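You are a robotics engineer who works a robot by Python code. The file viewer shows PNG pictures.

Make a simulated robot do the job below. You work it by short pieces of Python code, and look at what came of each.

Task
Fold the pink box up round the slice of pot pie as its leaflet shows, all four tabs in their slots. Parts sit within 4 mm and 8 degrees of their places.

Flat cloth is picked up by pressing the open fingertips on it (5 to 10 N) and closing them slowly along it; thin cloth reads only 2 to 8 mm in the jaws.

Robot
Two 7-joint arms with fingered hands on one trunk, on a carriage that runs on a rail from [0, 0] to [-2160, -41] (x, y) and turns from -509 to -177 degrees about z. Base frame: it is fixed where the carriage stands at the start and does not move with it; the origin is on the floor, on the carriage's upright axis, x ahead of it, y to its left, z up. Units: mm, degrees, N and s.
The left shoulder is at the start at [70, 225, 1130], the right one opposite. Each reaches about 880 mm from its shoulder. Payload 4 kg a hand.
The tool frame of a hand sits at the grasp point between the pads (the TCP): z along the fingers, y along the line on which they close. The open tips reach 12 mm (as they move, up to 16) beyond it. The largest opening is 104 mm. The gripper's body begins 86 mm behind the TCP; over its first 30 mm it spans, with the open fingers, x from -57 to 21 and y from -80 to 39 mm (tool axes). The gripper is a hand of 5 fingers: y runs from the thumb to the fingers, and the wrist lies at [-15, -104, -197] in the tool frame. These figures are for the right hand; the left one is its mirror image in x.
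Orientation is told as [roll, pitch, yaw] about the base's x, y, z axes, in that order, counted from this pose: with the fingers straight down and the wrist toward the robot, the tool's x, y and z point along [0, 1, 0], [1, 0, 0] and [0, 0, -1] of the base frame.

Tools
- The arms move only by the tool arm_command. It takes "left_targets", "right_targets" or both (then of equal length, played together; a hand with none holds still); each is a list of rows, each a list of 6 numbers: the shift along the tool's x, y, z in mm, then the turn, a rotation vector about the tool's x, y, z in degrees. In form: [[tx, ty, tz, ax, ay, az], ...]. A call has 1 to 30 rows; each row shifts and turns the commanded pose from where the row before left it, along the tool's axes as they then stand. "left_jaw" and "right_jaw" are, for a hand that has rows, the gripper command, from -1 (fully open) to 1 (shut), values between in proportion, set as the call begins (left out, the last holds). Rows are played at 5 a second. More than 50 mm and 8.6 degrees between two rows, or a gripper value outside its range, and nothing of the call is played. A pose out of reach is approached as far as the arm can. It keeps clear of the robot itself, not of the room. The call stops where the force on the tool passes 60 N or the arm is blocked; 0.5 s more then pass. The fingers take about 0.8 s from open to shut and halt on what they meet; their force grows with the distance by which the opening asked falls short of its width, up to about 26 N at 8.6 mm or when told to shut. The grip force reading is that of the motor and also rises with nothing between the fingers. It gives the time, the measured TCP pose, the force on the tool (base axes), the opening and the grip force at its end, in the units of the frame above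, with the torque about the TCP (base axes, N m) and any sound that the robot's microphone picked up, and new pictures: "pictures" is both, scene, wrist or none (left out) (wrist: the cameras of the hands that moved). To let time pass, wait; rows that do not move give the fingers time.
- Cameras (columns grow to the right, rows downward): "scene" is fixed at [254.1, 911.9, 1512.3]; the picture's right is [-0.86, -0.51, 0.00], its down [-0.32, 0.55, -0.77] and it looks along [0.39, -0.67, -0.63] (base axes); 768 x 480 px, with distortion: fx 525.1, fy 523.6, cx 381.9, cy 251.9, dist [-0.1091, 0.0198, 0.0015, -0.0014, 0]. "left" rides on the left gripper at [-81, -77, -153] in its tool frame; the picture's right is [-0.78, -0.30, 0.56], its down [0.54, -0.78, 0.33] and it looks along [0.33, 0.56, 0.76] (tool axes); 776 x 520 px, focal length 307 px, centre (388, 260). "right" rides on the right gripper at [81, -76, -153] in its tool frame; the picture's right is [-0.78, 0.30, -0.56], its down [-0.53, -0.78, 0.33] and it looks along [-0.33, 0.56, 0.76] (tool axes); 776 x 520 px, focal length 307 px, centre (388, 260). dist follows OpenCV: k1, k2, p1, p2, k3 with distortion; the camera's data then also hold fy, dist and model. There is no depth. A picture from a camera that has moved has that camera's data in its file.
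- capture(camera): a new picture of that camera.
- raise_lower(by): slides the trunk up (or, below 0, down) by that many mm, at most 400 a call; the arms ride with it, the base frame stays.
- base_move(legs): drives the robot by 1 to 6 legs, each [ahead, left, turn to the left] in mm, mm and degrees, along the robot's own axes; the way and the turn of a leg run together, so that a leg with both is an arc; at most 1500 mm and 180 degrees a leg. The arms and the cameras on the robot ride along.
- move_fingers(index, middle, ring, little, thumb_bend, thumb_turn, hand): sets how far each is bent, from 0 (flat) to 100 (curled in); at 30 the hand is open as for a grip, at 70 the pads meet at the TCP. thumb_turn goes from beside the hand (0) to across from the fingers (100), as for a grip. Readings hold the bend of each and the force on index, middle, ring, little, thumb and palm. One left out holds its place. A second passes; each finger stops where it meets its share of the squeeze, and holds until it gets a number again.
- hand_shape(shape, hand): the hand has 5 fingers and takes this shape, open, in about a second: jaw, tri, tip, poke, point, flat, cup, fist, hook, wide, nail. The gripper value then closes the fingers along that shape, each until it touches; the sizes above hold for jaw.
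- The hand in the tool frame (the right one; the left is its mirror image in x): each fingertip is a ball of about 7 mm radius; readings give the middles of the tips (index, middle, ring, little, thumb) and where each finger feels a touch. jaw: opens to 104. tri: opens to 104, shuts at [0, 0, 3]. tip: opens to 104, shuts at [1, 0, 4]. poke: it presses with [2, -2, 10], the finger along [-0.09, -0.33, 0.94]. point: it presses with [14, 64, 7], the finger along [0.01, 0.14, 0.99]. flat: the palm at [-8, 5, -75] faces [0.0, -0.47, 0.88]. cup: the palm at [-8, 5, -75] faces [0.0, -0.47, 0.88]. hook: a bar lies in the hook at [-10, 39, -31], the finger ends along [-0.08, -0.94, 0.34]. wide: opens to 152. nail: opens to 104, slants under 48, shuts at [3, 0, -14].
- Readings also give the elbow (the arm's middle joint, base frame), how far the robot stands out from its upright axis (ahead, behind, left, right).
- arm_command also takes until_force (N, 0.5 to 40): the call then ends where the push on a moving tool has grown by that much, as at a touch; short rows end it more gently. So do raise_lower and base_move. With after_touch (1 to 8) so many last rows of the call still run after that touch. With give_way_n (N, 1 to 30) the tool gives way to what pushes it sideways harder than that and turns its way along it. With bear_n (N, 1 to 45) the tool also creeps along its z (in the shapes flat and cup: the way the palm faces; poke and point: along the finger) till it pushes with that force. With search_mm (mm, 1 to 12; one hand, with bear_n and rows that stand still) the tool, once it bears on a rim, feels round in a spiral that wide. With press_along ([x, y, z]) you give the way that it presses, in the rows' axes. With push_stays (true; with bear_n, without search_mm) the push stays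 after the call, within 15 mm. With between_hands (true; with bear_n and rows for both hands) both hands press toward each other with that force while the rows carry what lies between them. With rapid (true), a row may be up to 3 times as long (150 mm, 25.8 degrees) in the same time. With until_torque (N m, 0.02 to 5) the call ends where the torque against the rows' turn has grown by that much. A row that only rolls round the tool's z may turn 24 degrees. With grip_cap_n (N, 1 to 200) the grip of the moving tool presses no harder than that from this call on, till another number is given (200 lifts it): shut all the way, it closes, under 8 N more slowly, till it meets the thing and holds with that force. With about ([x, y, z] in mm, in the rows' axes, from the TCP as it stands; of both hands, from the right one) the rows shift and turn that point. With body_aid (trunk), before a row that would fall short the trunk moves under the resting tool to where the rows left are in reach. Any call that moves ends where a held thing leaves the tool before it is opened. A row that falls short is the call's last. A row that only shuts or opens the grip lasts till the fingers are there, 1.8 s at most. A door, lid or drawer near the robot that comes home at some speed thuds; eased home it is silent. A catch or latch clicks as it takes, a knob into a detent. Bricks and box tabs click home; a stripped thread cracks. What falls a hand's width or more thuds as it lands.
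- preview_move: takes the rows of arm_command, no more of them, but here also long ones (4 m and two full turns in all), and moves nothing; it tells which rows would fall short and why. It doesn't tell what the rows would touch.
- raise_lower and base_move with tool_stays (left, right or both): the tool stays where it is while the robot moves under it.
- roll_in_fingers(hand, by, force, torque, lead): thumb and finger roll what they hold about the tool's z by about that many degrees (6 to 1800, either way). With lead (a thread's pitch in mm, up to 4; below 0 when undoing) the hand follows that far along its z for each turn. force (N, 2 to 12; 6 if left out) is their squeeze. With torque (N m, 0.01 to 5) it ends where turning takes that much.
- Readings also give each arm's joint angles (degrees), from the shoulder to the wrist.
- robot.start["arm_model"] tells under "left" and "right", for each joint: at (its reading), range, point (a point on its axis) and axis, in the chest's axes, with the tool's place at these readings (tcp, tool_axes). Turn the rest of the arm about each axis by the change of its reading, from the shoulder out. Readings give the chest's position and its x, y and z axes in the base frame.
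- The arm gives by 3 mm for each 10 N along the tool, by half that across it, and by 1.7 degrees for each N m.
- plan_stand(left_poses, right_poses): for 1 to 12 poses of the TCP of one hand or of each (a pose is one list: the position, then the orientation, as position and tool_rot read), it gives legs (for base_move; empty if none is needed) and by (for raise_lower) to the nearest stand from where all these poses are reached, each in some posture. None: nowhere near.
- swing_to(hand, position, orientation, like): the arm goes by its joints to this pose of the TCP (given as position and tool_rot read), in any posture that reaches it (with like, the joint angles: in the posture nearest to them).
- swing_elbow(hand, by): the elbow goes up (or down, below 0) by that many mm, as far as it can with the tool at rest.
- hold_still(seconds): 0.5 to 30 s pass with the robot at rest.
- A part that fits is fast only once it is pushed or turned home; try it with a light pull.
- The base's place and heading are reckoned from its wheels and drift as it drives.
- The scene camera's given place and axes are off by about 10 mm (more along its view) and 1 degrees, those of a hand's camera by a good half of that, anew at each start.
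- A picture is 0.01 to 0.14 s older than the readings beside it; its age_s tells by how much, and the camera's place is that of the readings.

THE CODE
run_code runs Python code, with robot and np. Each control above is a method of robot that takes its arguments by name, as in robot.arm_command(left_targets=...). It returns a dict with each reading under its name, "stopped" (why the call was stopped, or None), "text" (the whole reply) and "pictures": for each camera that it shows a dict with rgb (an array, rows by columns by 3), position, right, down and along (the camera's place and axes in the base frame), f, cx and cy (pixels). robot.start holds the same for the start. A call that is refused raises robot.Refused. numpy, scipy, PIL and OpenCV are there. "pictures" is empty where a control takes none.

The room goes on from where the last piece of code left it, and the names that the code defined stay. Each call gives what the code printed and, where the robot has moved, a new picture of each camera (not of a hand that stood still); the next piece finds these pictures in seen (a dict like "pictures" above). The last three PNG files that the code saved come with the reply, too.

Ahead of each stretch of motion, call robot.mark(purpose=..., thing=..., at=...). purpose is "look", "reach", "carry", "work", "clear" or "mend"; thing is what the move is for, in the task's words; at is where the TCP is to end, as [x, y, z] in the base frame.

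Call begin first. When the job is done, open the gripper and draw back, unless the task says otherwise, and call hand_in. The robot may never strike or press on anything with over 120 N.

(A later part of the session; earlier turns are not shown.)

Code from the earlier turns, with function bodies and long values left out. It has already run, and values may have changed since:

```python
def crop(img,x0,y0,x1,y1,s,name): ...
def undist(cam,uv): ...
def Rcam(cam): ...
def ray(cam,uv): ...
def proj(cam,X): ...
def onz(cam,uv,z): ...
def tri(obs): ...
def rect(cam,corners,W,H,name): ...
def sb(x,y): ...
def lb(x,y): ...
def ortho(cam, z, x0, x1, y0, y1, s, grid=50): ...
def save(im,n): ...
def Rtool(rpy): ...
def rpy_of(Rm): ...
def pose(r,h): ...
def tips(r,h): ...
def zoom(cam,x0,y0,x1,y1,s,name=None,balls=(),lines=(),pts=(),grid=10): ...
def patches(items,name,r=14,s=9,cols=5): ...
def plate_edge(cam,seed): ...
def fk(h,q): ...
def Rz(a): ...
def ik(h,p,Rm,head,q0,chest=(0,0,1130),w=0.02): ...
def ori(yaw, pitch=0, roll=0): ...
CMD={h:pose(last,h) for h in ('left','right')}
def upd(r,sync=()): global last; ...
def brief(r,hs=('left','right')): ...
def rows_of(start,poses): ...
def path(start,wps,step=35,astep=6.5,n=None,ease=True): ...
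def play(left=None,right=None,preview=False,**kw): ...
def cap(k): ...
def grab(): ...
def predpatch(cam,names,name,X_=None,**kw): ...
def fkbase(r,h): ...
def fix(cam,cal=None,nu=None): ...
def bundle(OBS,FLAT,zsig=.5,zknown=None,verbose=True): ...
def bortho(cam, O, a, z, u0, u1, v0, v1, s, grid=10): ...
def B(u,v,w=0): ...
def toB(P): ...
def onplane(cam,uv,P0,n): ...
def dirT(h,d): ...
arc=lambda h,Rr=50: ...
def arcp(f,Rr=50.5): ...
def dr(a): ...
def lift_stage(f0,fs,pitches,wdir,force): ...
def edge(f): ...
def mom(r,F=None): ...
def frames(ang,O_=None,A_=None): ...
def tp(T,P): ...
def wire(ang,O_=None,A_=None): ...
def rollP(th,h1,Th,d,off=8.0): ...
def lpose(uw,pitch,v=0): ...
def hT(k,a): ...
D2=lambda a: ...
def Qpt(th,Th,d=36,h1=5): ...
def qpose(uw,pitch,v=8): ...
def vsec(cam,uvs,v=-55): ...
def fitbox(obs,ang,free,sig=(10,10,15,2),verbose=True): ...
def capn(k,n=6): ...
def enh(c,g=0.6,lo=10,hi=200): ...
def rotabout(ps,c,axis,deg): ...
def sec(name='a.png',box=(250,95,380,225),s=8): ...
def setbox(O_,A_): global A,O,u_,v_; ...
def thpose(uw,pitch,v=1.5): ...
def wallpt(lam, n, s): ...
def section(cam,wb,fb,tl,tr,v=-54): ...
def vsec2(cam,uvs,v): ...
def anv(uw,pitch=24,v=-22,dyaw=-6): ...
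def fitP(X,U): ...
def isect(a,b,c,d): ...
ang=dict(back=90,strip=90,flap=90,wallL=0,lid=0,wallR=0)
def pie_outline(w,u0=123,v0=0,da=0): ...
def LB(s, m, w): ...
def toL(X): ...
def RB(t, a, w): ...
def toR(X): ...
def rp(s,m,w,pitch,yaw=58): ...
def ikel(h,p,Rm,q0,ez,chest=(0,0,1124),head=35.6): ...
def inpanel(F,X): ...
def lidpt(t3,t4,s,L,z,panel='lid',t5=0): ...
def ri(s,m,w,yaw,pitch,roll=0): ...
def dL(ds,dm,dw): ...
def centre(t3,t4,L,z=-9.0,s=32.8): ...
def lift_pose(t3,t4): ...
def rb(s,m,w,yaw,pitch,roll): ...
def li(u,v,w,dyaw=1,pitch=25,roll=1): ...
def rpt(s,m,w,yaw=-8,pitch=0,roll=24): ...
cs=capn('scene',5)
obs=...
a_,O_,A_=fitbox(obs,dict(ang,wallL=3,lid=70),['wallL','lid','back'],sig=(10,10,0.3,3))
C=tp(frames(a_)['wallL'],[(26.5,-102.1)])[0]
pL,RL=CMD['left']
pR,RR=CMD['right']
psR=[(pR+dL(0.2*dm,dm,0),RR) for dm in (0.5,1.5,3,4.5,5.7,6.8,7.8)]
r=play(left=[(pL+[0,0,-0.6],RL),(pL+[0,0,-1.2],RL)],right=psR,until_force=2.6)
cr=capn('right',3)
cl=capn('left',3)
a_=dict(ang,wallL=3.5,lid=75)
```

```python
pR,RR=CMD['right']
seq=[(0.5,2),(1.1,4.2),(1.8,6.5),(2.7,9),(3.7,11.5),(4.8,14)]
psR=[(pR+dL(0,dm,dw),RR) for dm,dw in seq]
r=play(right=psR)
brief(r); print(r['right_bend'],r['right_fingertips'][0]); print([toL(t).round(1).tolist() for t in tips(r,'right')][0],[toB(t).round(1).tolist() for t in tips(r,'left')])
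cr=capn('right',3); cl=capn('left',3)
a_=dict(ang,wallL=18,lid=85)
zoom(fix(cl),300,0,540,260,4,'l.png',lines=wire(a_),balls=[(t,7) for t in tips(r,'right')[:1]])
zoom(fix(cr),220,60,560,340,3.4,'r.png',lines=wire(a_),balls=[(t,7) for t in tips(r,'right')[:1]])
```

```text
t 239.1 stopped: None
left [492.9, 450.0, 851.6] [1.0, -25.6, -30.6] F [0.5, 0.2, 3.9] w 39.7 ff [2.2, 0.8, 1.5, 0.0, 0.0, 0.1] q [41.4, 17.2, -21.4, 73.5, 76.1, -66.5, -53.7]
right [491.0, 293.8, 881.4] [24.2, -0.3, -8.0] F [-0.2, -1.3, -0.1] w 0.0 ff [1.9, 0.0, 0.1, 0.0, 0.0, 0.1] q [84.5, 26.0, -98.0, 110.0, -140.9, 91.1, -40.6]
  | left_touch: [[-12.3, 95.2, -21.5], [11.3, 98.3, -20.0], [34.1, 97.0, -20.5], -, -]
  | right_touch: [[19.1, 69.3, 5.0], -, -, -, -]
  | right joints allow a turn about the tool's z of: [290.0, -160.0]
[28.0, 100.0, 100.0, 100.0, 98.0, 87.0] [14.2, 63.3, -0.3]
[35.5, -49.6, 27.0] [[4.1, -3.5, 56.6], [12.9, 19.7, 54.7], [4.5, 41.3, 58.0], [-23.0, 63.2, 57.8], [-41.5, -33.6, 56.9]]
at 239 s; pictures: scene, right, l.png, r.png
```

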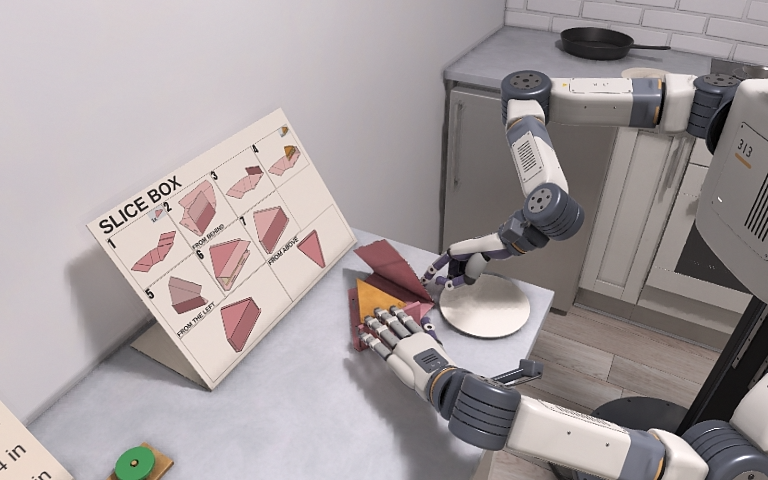

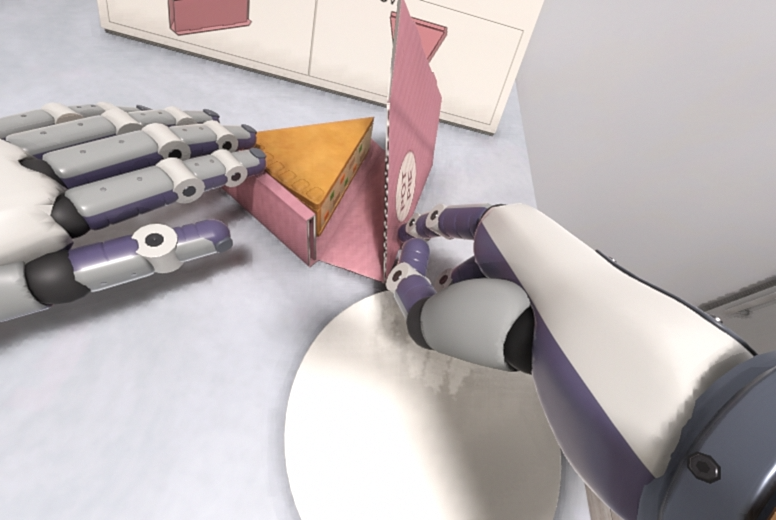

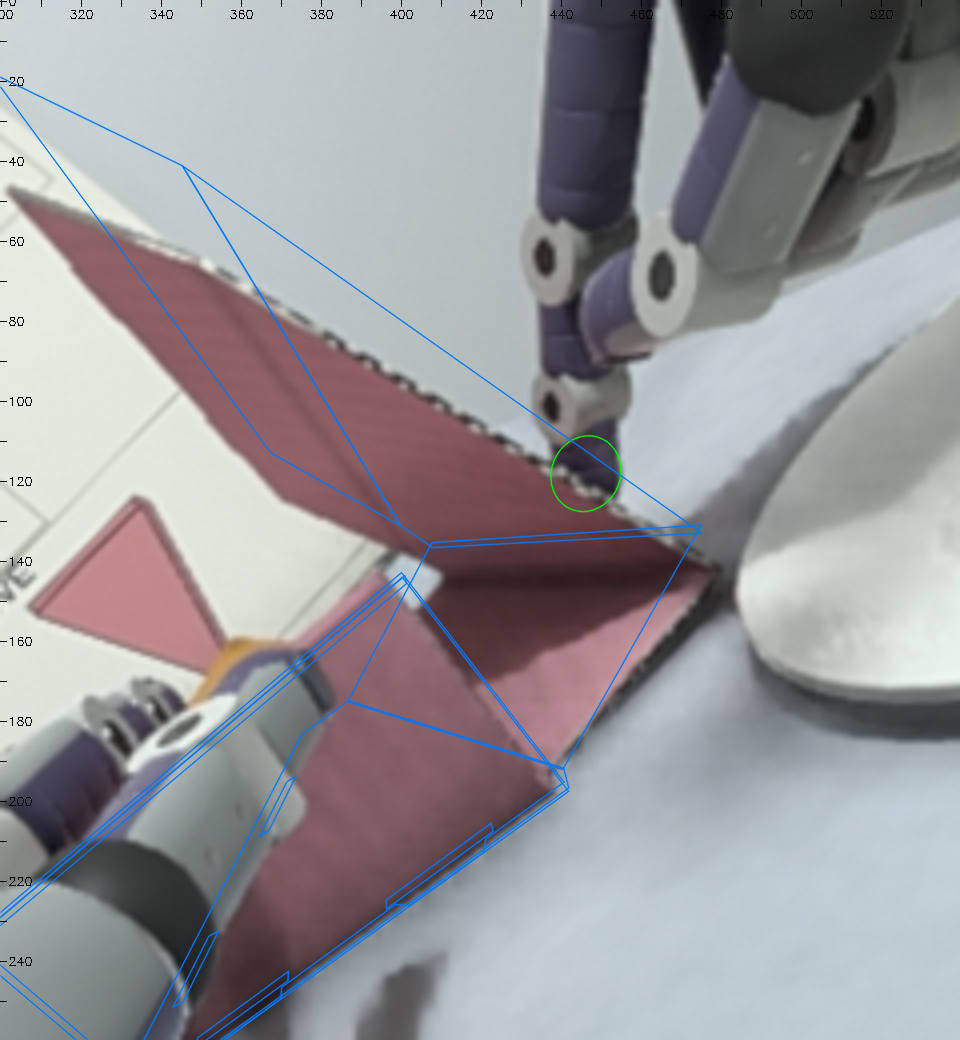

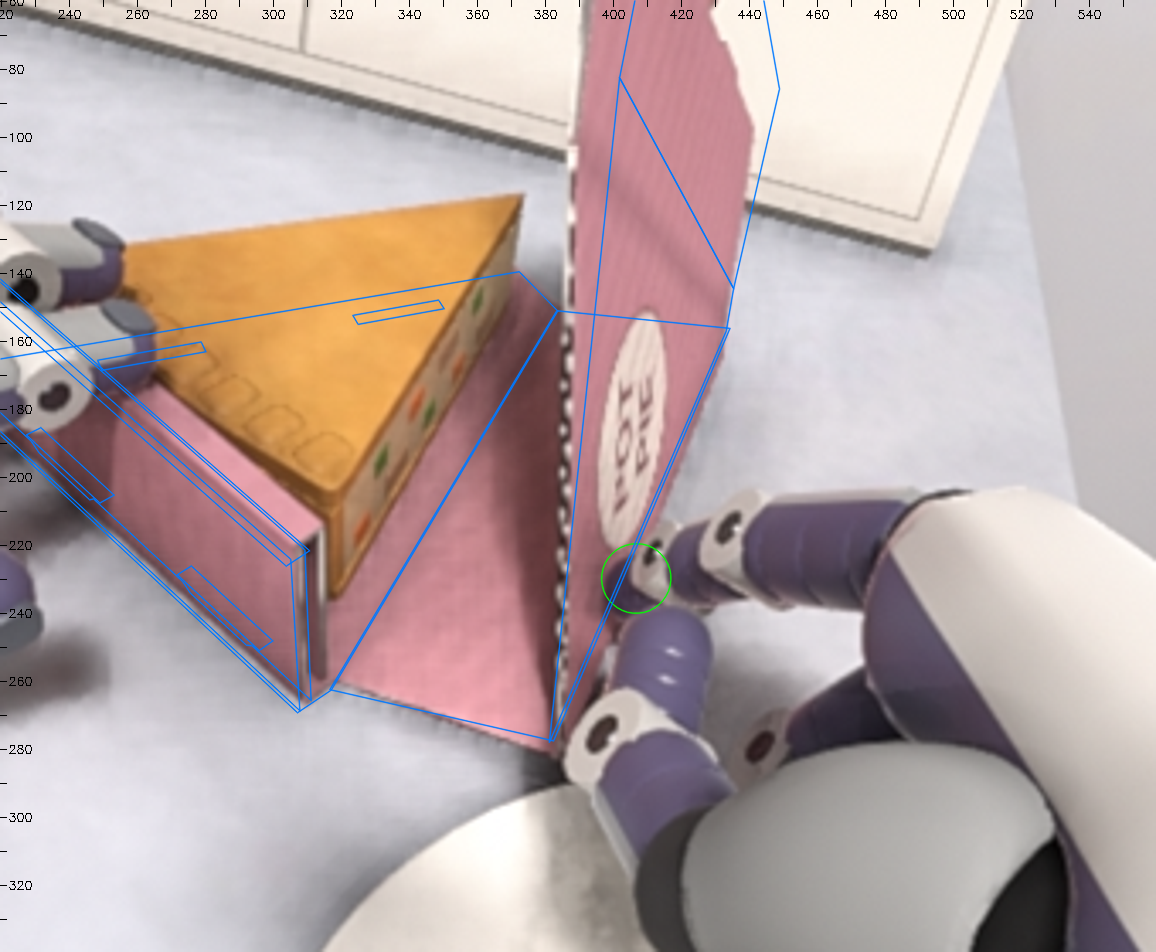

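```python
obs=[(cr,(382.5,281),'wallL',(26.5,-102.1)),(cr,(310,266),'floor',(-1.5,-54.5,-1)),(cr,(307.5,219),'back',(-50.5,-53.5,-1.8)),(cr,(441,97),'wallR',(207,-80.5)),
 (cl,(479,142),'wallL',(26.5,-102.1)),(cl,(438,197),'floor',(-1.5,-54.5,-1)),(cl,(349.5,66),'lid',(103,-184)),(cl,(370,124),'wallR',(207,-80.5)),(cl,(410,144),'wallL',(155.5,-51.6)),(cl,(395,145),'back',(-50.5,-53.5,-1.8)),(cl,(302,47),'wallR',(147.3,-205.5))]
a_,O_,A_=fitbox(obs,dict(ang,wallL=3,lid=110),['wallL','lid','back'],sig=(10,10,0.5,3))
setbox(np.r_[O_[:2],860.8],A_)
print(toL(tips(r,'right')[0]).round(1),[toB(t).round(1).tolist() for t in tips(r,'left')], toL(np.array([448.5,265,869])).round(0))
IP=np.array([14.0,63.0,0.0])
TR=np.array(r['right_fingertips']); extra=np.array([[28,5,-35],[-42,14,-45],[81,-76,-153],[-15,-104,-197.]])
q=np.array(r['right_joint angles'])
for wp in ((24,-72,14,-35,-1,25),(24,-57,6.5,-35,-1,25),(24,-40,33,-35,0,25),(24,-9,42,-20,0,25)):
    p,Rm=rpt(*wp); q,e,el=ik('right',p,Rm,35.6,q); print(wp,round(float(e),1),q.round(0).astype(int).tolist(),el.round(0)); print('   ',[toL(p+Rm@t).round(0).tolist() for t in np.r_[TR[[4]],extra]],(p+Rm@extra[2]).round(0),(p+Rm@extra[3]).round(0))
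p,Rm=pose(r,'left'); print('left cam, wrist',(p+Rm@[-81,-77,-153]).round(0),(p+Rm@[15,-104,-197]).round(0))
```

```text
{'back': 92.7, 'strip': 90.0, 'flap': 90.0, 'wallL': 5.2, 'lid': 102.2, 'wallR': 0.0} [555.  405.1 860.3] -30.8 res [[2.0, -0.6], [-3.3, -0.4], [-0.7, -3.2], [-0.2, -1.7], [1.5, -0.6], [1.0, 2.1], [0.9, 0.8], [0.6, 0.1], [1.8, -0.9], [0.3, 0.1], [-0.2, -0.4]]
[ 30.5 -50.6  27. ] [[0.9, -5.5, 56.6], [10.1, 17.6, 54.7], [2.0, 39.3, 58.0], [-25.2, 61.5, 57.8], [-45.0, -35.0, 56.9]] [ -70. -100.    8.]
(24, -72, 14, -35, -1, 25) 0.0 [81, 14, -94, 98, -136, 110, -21] [ 493.   -2. 1074.]
    [[-8.0, -65.0, 40.0], [-29.0, -49.0, 53.0], [-50.0, -114.0, 32.0], [-100.0, -17.0, 183.0], [-171.0, -100.0, 183.0]] [ 432.  352. 1044.] [ 348.  282. 1044.]
(24, -57, 6.5, -35, -1, 25) 0.0 [80, 12, -94, 95, -136, 108, -22] [ 487.    9. 1071.]
    [[-8.0, -50.0, 33.0], [-29.0, -34.0, 45.0], [-50.0, -99.0, 24.0], [-100.0, -2.0, 176.0], [-171.0, -85.0, 176.0]] [ 434.  367. 1037.] [ 351.  297. 1036.]
(24, -40, 33, -35, 0, 25) 0.0 [83, 9, -93, 91, -135, 109, -24] [ 482.   24. 1085.]
    [[-8.0, -33.0, 59.0], [-29.0, -17.0, 71.0], [-50.0, -82.0, 50.0], [-103.0, 16.0, 200.0], [-174.0, -67.0, 199.0]] [ 435.  386. 1061.] [ 351.  315. 1060.]
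(24, -9, 42, -20, 0, 25) 0.0 [85, 13, -94, 96, -137, 99, -35] [ 494.    4. 1098.]
    [[-9.0, -10.0, 68.0], [-33.0, -0.0, 80.0], [-37.0, -69.0, 59.0], [-113.0, 13.0, 209.0], [-160.0, -86.0, 208.0]] [ 424.  384. 1070.] [ 361.  294. 1069.]
left cam, wrist [334. 447. 955.] [345. 551. 985.]
at 239 s; pictures: none, as the robot has not moved
```

```python
WP=[(29,-64,24,-17,0,24.5),(26,-72,15,-29,-1,25),(25,-67,8.5,-35,-1,25),(25,-62,7.5,-35,-1,25)]
psR=path(CMD['right'],[rpt(*w) for w in WP],step=7,astep=5)
robot.mark(purpose='mend',thing='pink box (take the lid at its very foot with the pad)',at=psR[-1][0].round(0).tolist())
print(len(psR))
r=play(right=psR)
brief(r); print(r['right_bend'],r['right_fingertips'][0]); print([toL(t).round(1).tolist() for t in tips(r,'right')])
cr=capn('right',3); cl=capn('left',3)
a_=dict(ang,wallL=3,lid=70)
zoom(fix(cl),340,0,580,230,4,'l.png',lines=wire(a_),balls=[(t,7) for t in tips(r,'right')[:1]])
zoom(fix(cr),220,60,560,340,3.4,'r.png',lines=wire(a_),balls=[(t,7) for t in tips(r,'right')[:1]])
```

```text
8
t 241.1 stopped: None
left [493.0, 450.0, 851.7] [1.1, -25.7, -30.7] F [0.9, 0.1, 4.1] w 39.4 ff [2.0, 0.8, 1.4, 0.1, 0.1, 0.0] q [41.6, 17.3, -21.6, 73.6, 76.2, -66.5, -53.6]
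right [489.6, 313.2, 864.1] [25.1, 0.9, -34.9] F [0.4, -1.3, 0.6] w 0.0 ff [0.1, 0.1, 0.0, 0.0, 0.0, 0.0] q [87.9, 11.5, -103.8, 95.6, -127.9, 102.0, -15.4]
  | left_touch: [[-12.3, 95.2, -21.4], [11.8, 98.2, -19.8], [33.1, 96.8, -20.1], -, -]
  | right joints allow a turn about the tool's z of: [250.0, -70.0]
[28.0, 100.0, 100.0, 100.0, 98.0, 87.0] [14.2, 63.3, -0.3]
[[25.7, -61.9, 8.6], [-57.0, -74.0, 50.5], [-67.1, -86.3, 50.5], [-71.6, -98.4, 48.3], [-6.3, -54.9, 34.4]]
at 241 s; pictures: scene, right, l.png, r.png
```

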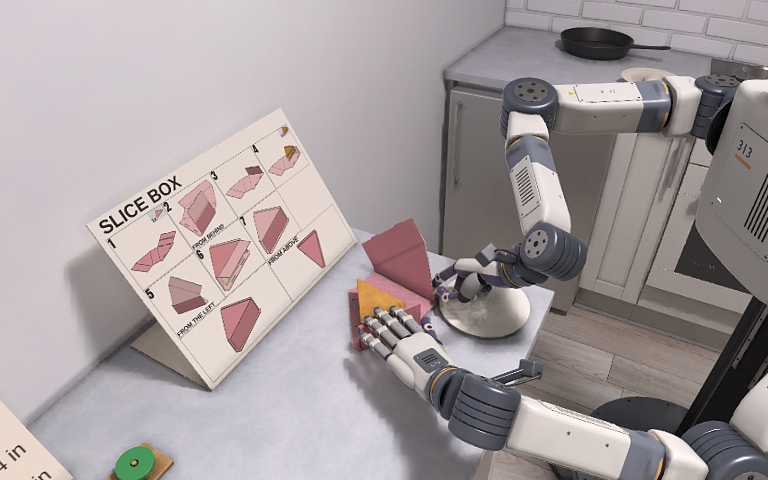

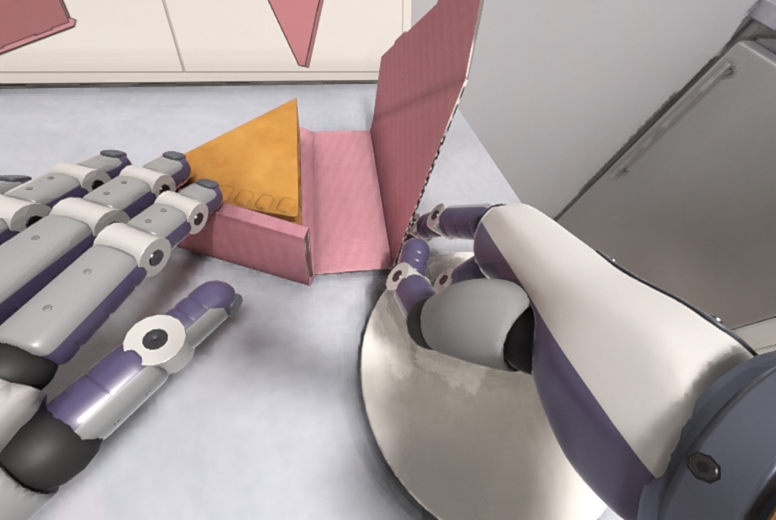

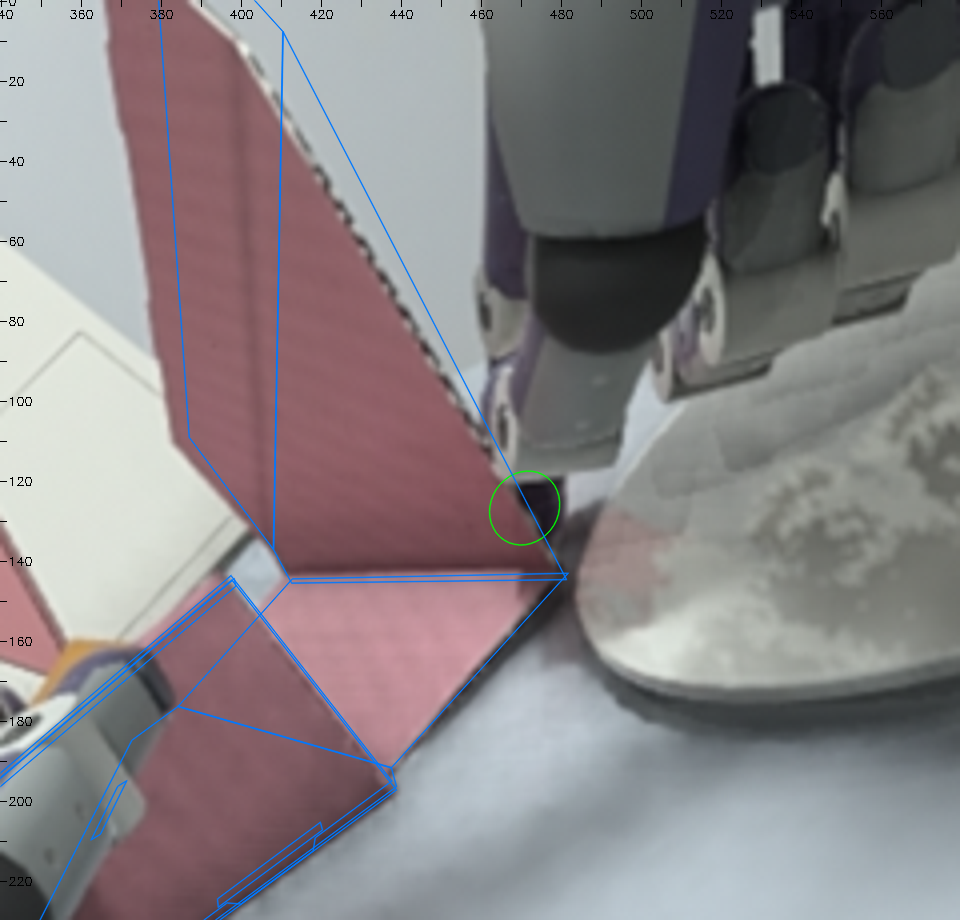

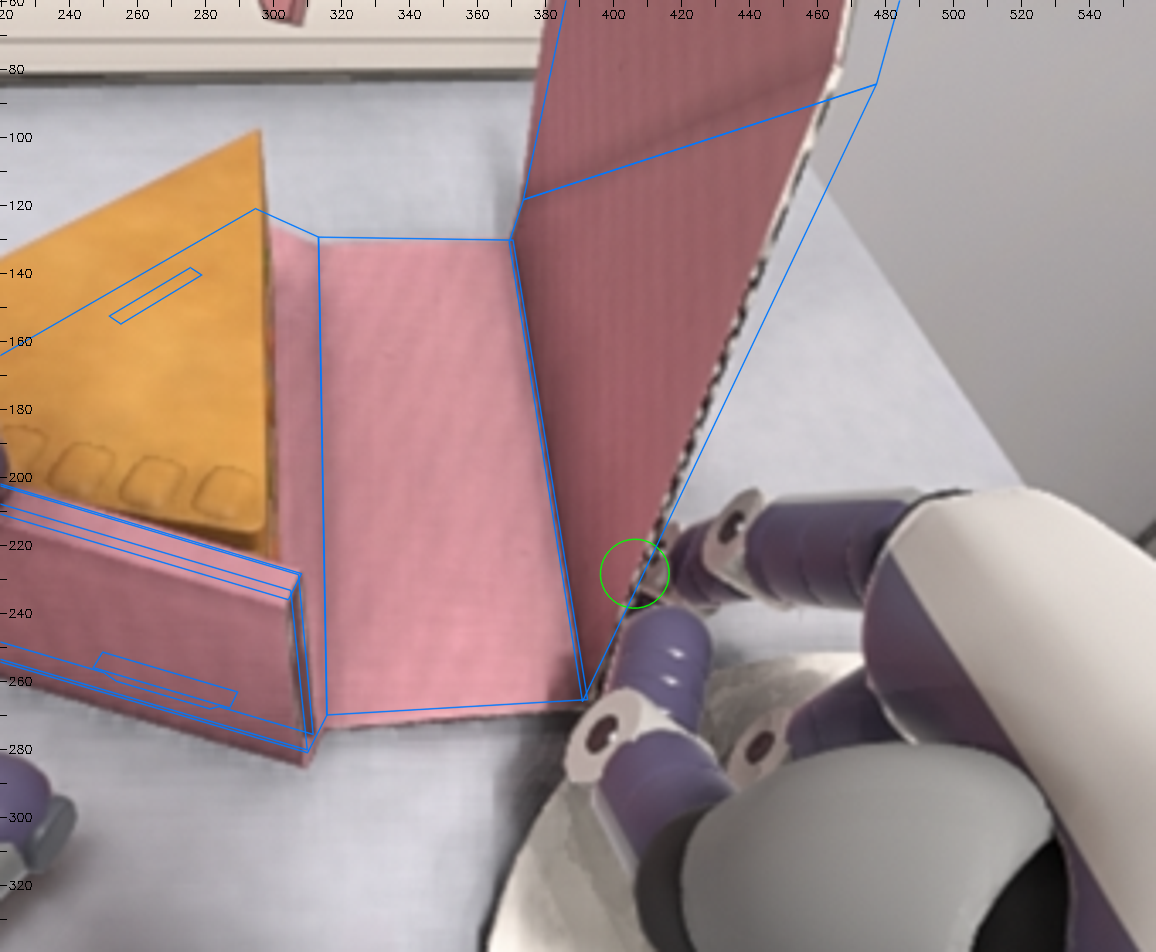

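```python
pR,RR=CMD['right']
robot.mark(purpose='work',thing='pink box (raise the side wall)',at=(pR+dL(0,7,-2.5)).round(0).tolist())
psR=[(pR+dL(0,dm,dw),RR) for dm,dw in ((0.3,-1.8),(1.2,-2.6),(2.5,-2.6),(3.8,-2.6),(5,-2.6),(6.2,-2.6),(7.2,-2.6))]
r=play(right=psR,until_force=2.8)
brief(r); print(r['right_bend'],r['right_fingertips'][0]); print([toL(t).round(1).tolist() for t in tips(r,'right')])
cr=capn('right',3); cl=capn('left',3)
a_=dict(ang,wallL=3,lid=80)
zoom(fix(cl),340,0,580,230,4,'l.png',lines=wire(a_),balls=[(t,7) for t in tips(r,'right')[:1]])
zoom(fix(cr),220,60,560,340,3.4,'r.png',lines=wire(a_),balls=[(t,7) for t in tips(r,'right')[:1]])
```

```text
t 243.1 stopped: None
left [493.0, 449.9, 851.8] [1.1, -25.7, -30.7] F [0.5, 0.0, 4.0] w 39.8 ff [2.3, 0.6, 1.1, 0.1, 0.0, 0.1] q [41.6, 17.3, -21.5, 73.6, 76.3, -66.5, -53.6]
right [488.4, 321.8, 862.2] [24.9, 0.9, -35.0] F [0.2, -1.8, 0.8] w 0.0 ff [1.7, 0.1, 0.0, 0.0, 0.0, 0.0] q [87.7, 10.3, -103.8, 93.6, -128.0, 101.5, -15.9]
  | left_touch: [[-12.2, 94.0, -21.1], [11.3, 97.7, -19.5], [33.3, 96.8, -20.5], -, -]
  | right_touch: [[16.2, 62.1, 0.7], -, -, -, -]
  | right joints allow a turn about the tool's z of: [250.0, -70.0]
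[28.0, 100.0, 100.0, 100.0, 98.0, 87.0] [12.6, 64.7, 0.3]
[[23.8, -55.3, 5.4], [-59.6, -65.6, 48.7], [-69.7, -77.9, 48.8], [-74.3, -89.9, 46.7], [-8.9, -46.6, 32.5]]
at 243 s; pictures: scene, right, l.png, r.png
```

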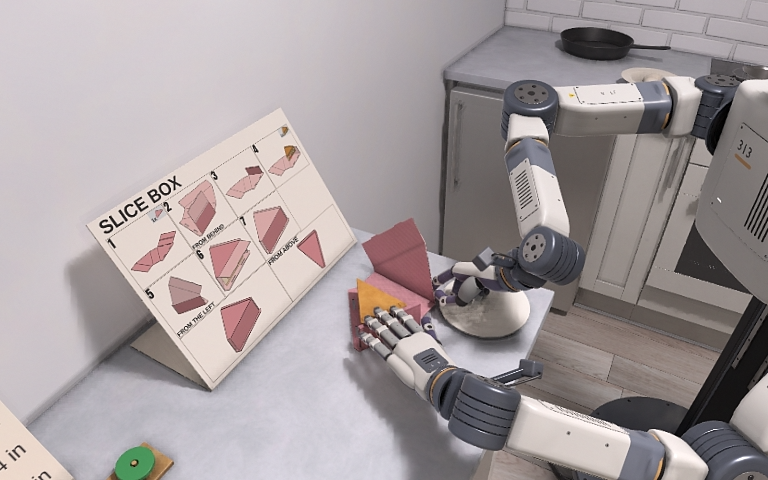

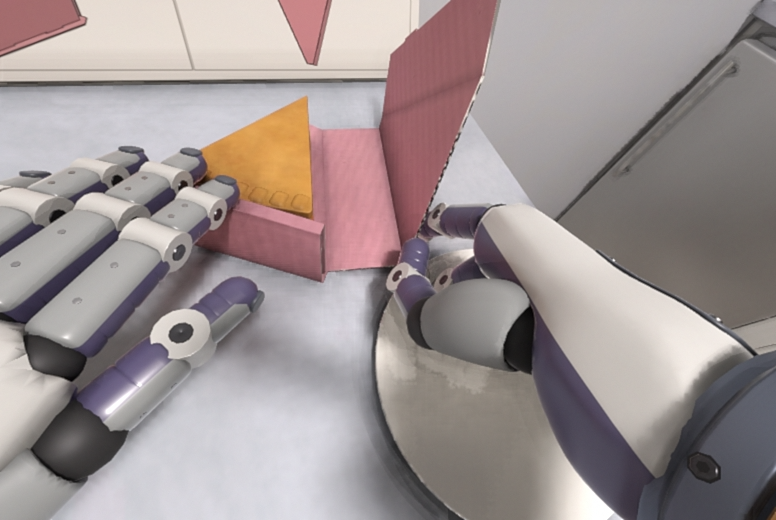

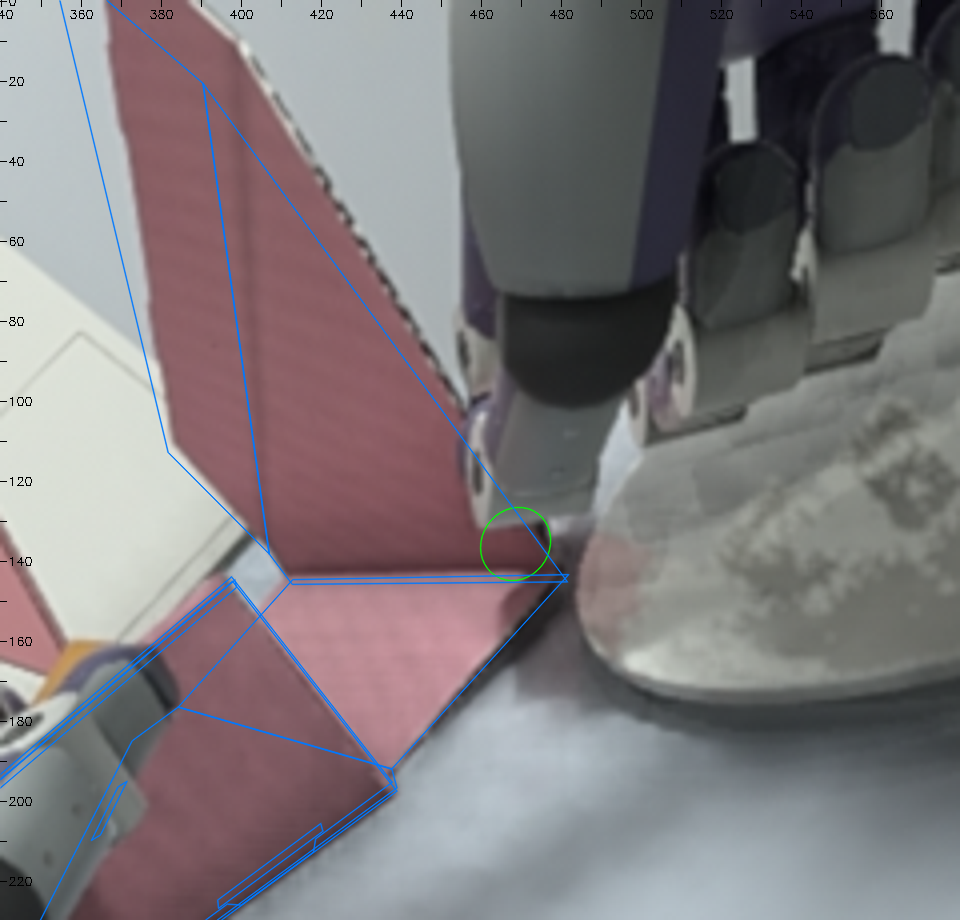

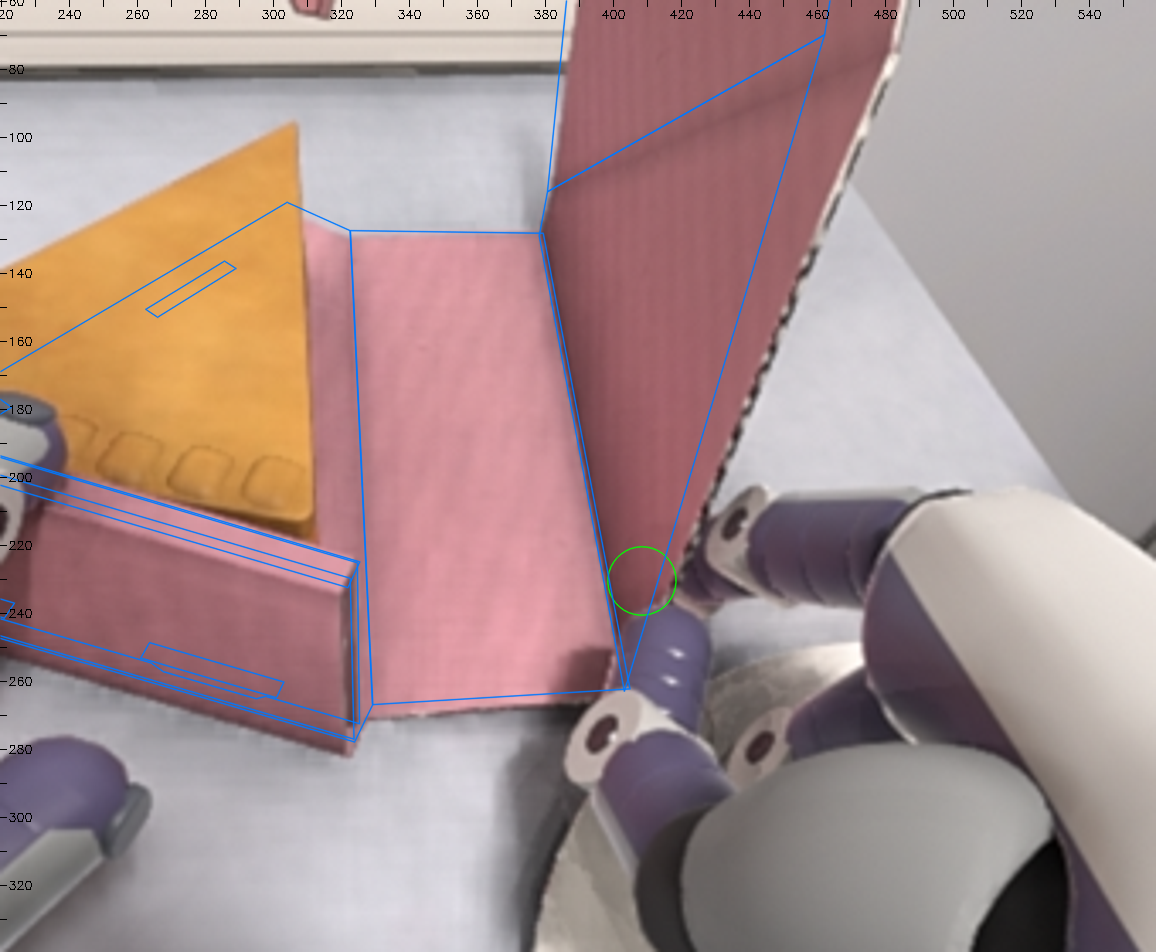

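```python
pR,RR=CMD['right']; base=(pR.copy(),RR.copy())
def arc(t3,extra): 
    t0=np.radians(5); t=np.radians(t3); return (base[0]+dL(0,51*(np.cos(t0)-np.cos(t))+extra,51*(np.sin(t)-np.sin(t0))),base[1])
psR=[arc(*a) for a in ((6,0.8),(8,1.4),(10.5,1.8),(13,2.0),(15.5,2.2))]
r=play(right=psR)
brief(r); print(r['right_bend'],r['right_fingertips'][0]); print([toL(t).round(1).tolist() for t in tips(r,'right')][0],[toB(t).round(1).tolist() for t in tips(r,'left')])
cr=capn('right',3); cl=capn('left',3)
a_=dict(ang,wallL=15,lid=76)
zoom(fix(cl),320,0,560,230,4,'l.png',lines=wire(a_),balls=[(t,7) for t in tips(r,'right')[:1]])
zoom(fix(cr),220,60,560,340,3.4,'r.png',lines=wire(a_),balls=[(t,7) for t in tips(r,'right')[:1]])
```

```text
t 244.5 stopped: None
left [493.3, 450.1, 851.4] [1.1, -25.7, -30.5] F [-0.8, 2.0, 4.1] w 40.7 ff [2.4, 0.5, 1.4, 0.0, 0.0, 0.0] q [41.5, 17.4, -21.5, 73.6, 76.3, -66.4, -53.5]
right [489.6, 324.9, 870.1] [24.9, 1.1, -35.2] F [-0.3, -3.6, -2.0] w 96.0 ff [3.4, 0.1, 0.0, 0.1, 0.1, 0.0] q [88.4, 10.0, -103.1, 93.2, -127.1, 101.8, -16.5]
  | left_touch: [[-10.7, 96.0, -21.4], [11.0, 97.9, -19.5], [32.8, 96.0, -19.8], -, -]
  | right_touch: [[17.7, 60.8, 2.6], -, -, -, -]
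  | right joints allow a turn about the tool's z of: [250.0, -80.0]
[29.0, 100.0, 100.0, 100.0, 98.0, 87.0] [13.7, 63.5, -0.4]
[23.7, -51.2, 14.2] [[0.9, -4.1, 56.1], [11.9, 18.3, 55.5], [1.2, 39.6, 56.1], [-25.2, 61.8, 57.8], [-45.5, -35.4, 56.4]]
at 245 s; pictures: scene, right, l.png, r.png
```

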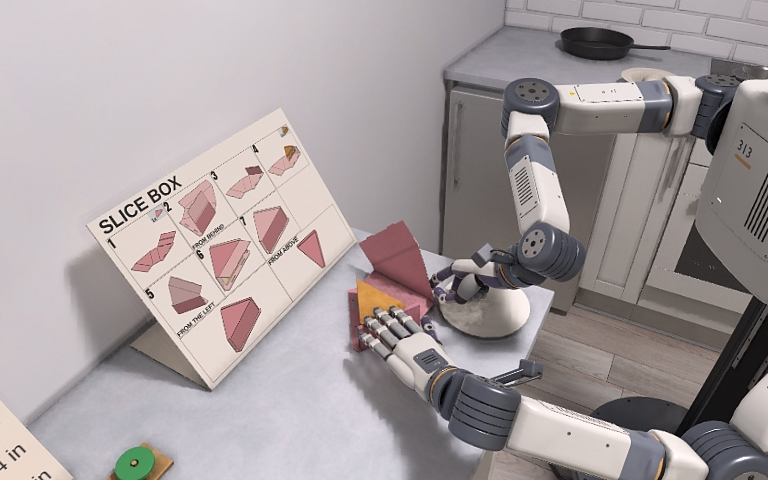

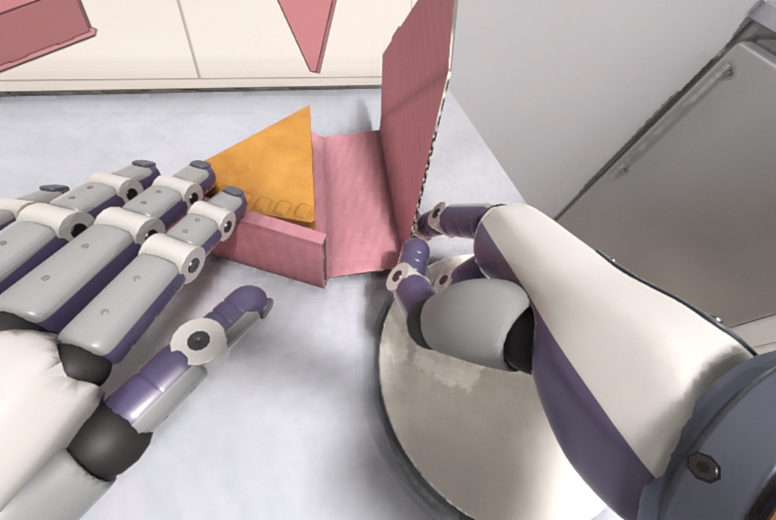

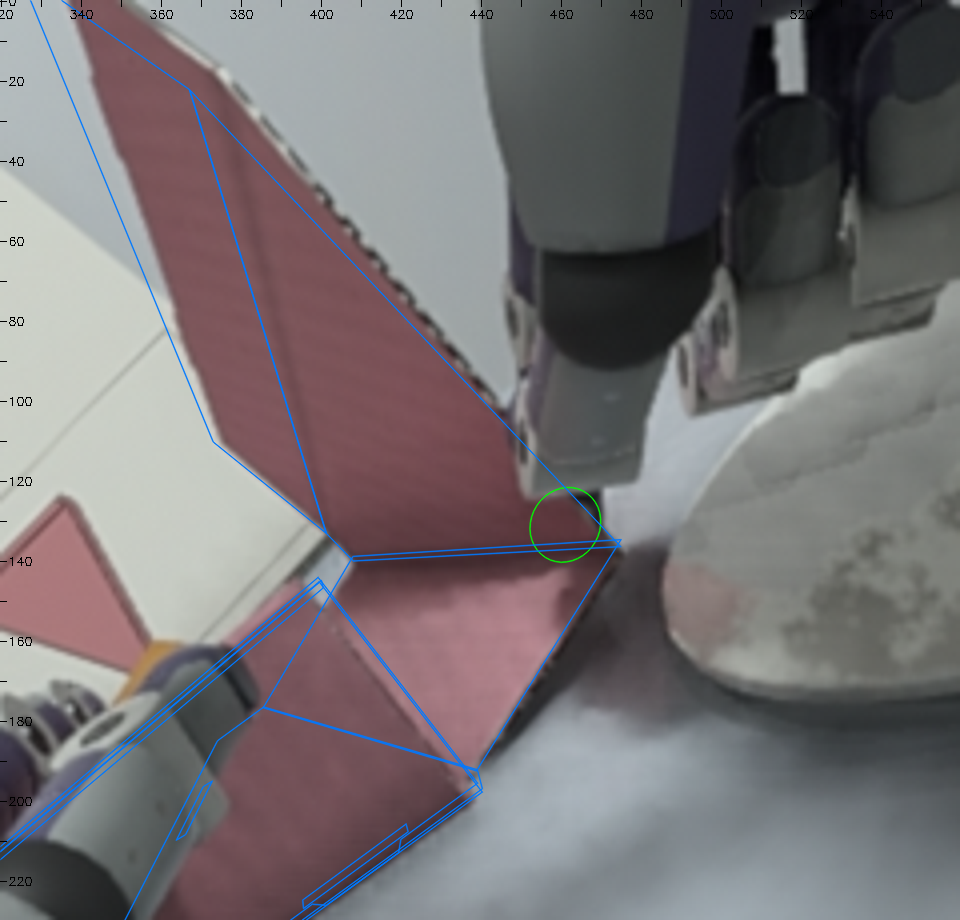

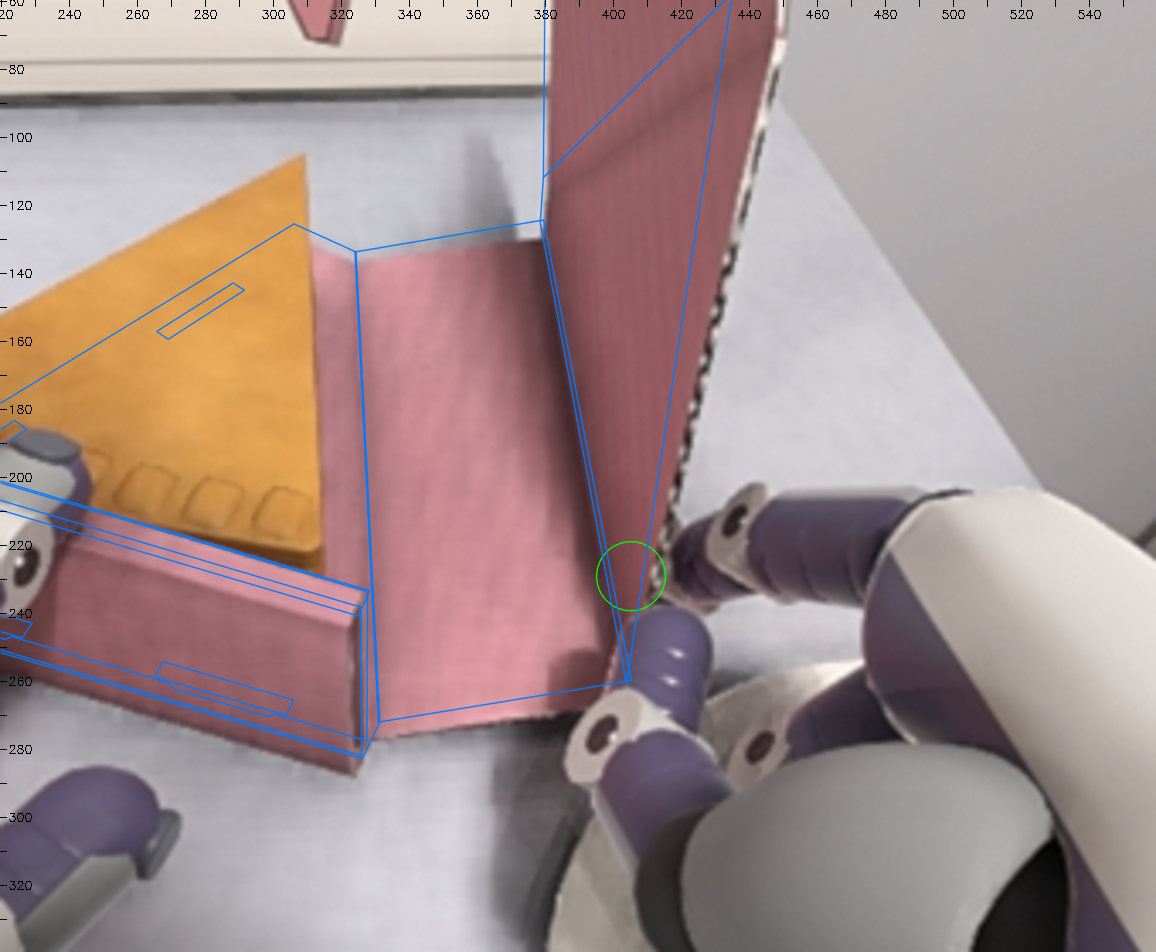

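```python
psR=[arc(*a) for a in ((18,2.2),(21.5,2.2),(25.5,2.2),(29.5,2.2),(33.5,2.2),(37,2.2),(39.5,2.2))]
robot.mark(purpose='work',thing='pink box (raise the side wall)',at=psR[-1][0].round(0).tolist())
r=play(right=psR+[psR[-1]]*2)
brief(r); print(r['right_bend'],r['right_fingertips'][0]); print([toL(t).round(1).tolist() for t in tips(r,'right')][0],[toB(t).round(1).tolist() for t in tips(r,'left')])
cr=capn('right',3); cl=capn('left',3)
a_=dict(ang,wallL=37,lid=76)
zoom(fix(cl),260,0,540,230,4,'l.png',lines=wire(a_),balls=[(t,7) for t in tips(r,'right')[:1]])
zoom(fix(cr),220,60,560,360,3.4,'r.png',lines=wire(a_),balls=[(t,7) for t in tips(r,'right')[:1]])
```

```text
t 246.4 stopped: None
left [493.3, 450.3, 851.5] [0.9, -25.9, -30.4] F [0.2, 2.6, 4.9] w 39.9 ff [2.7, 0.5, 1.4, 0.0, 0.1, 0.0] q [41.5, 17.4, -21.4, 73.6, 76.2, -66.3, -53.4]
right [491.8, 333.6, 889.5] [25.1, 1.0, -35.3] F [-0.1, -3.3, -0.6] w 0.0 ff [3.1, 0.0, 0.1, 0.1, 0.0, 0.0] q [90.0, 9.0, -101.8, 91.4, -125.7, 102.5, -18.3]
  | left_mean force: [0.55, 1.91, 4.37]
  | left_touch: [[-12.0, 95.0, -21.1], [10.3, 98.0, -20.1], [33.3, 96.6, -19.5], -, -]
  | right_mean force: [-0.78, -3.4, -0.79]
  | right_touch: [[17.2, 60.2, 4.5], -, -, -, -]
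  | right joints allow a turn about the tool's z of: [250.0, -80.0]
[29.0, 100.0, 100.0, 100.0, 98.0, 87.0] [13.5, 62.4, 0.3]
[23.4, -41.7, 33.1] [[0.4, -5.0, 55.7], [11.6, 18.7, 55.9], [0.9, 40.0, 56.4], [-25.5, 62.2, 57.9], [-45.8, -35.1, 56.7]]
at 246 s; pictures: scene, right, l.png, r.png
```

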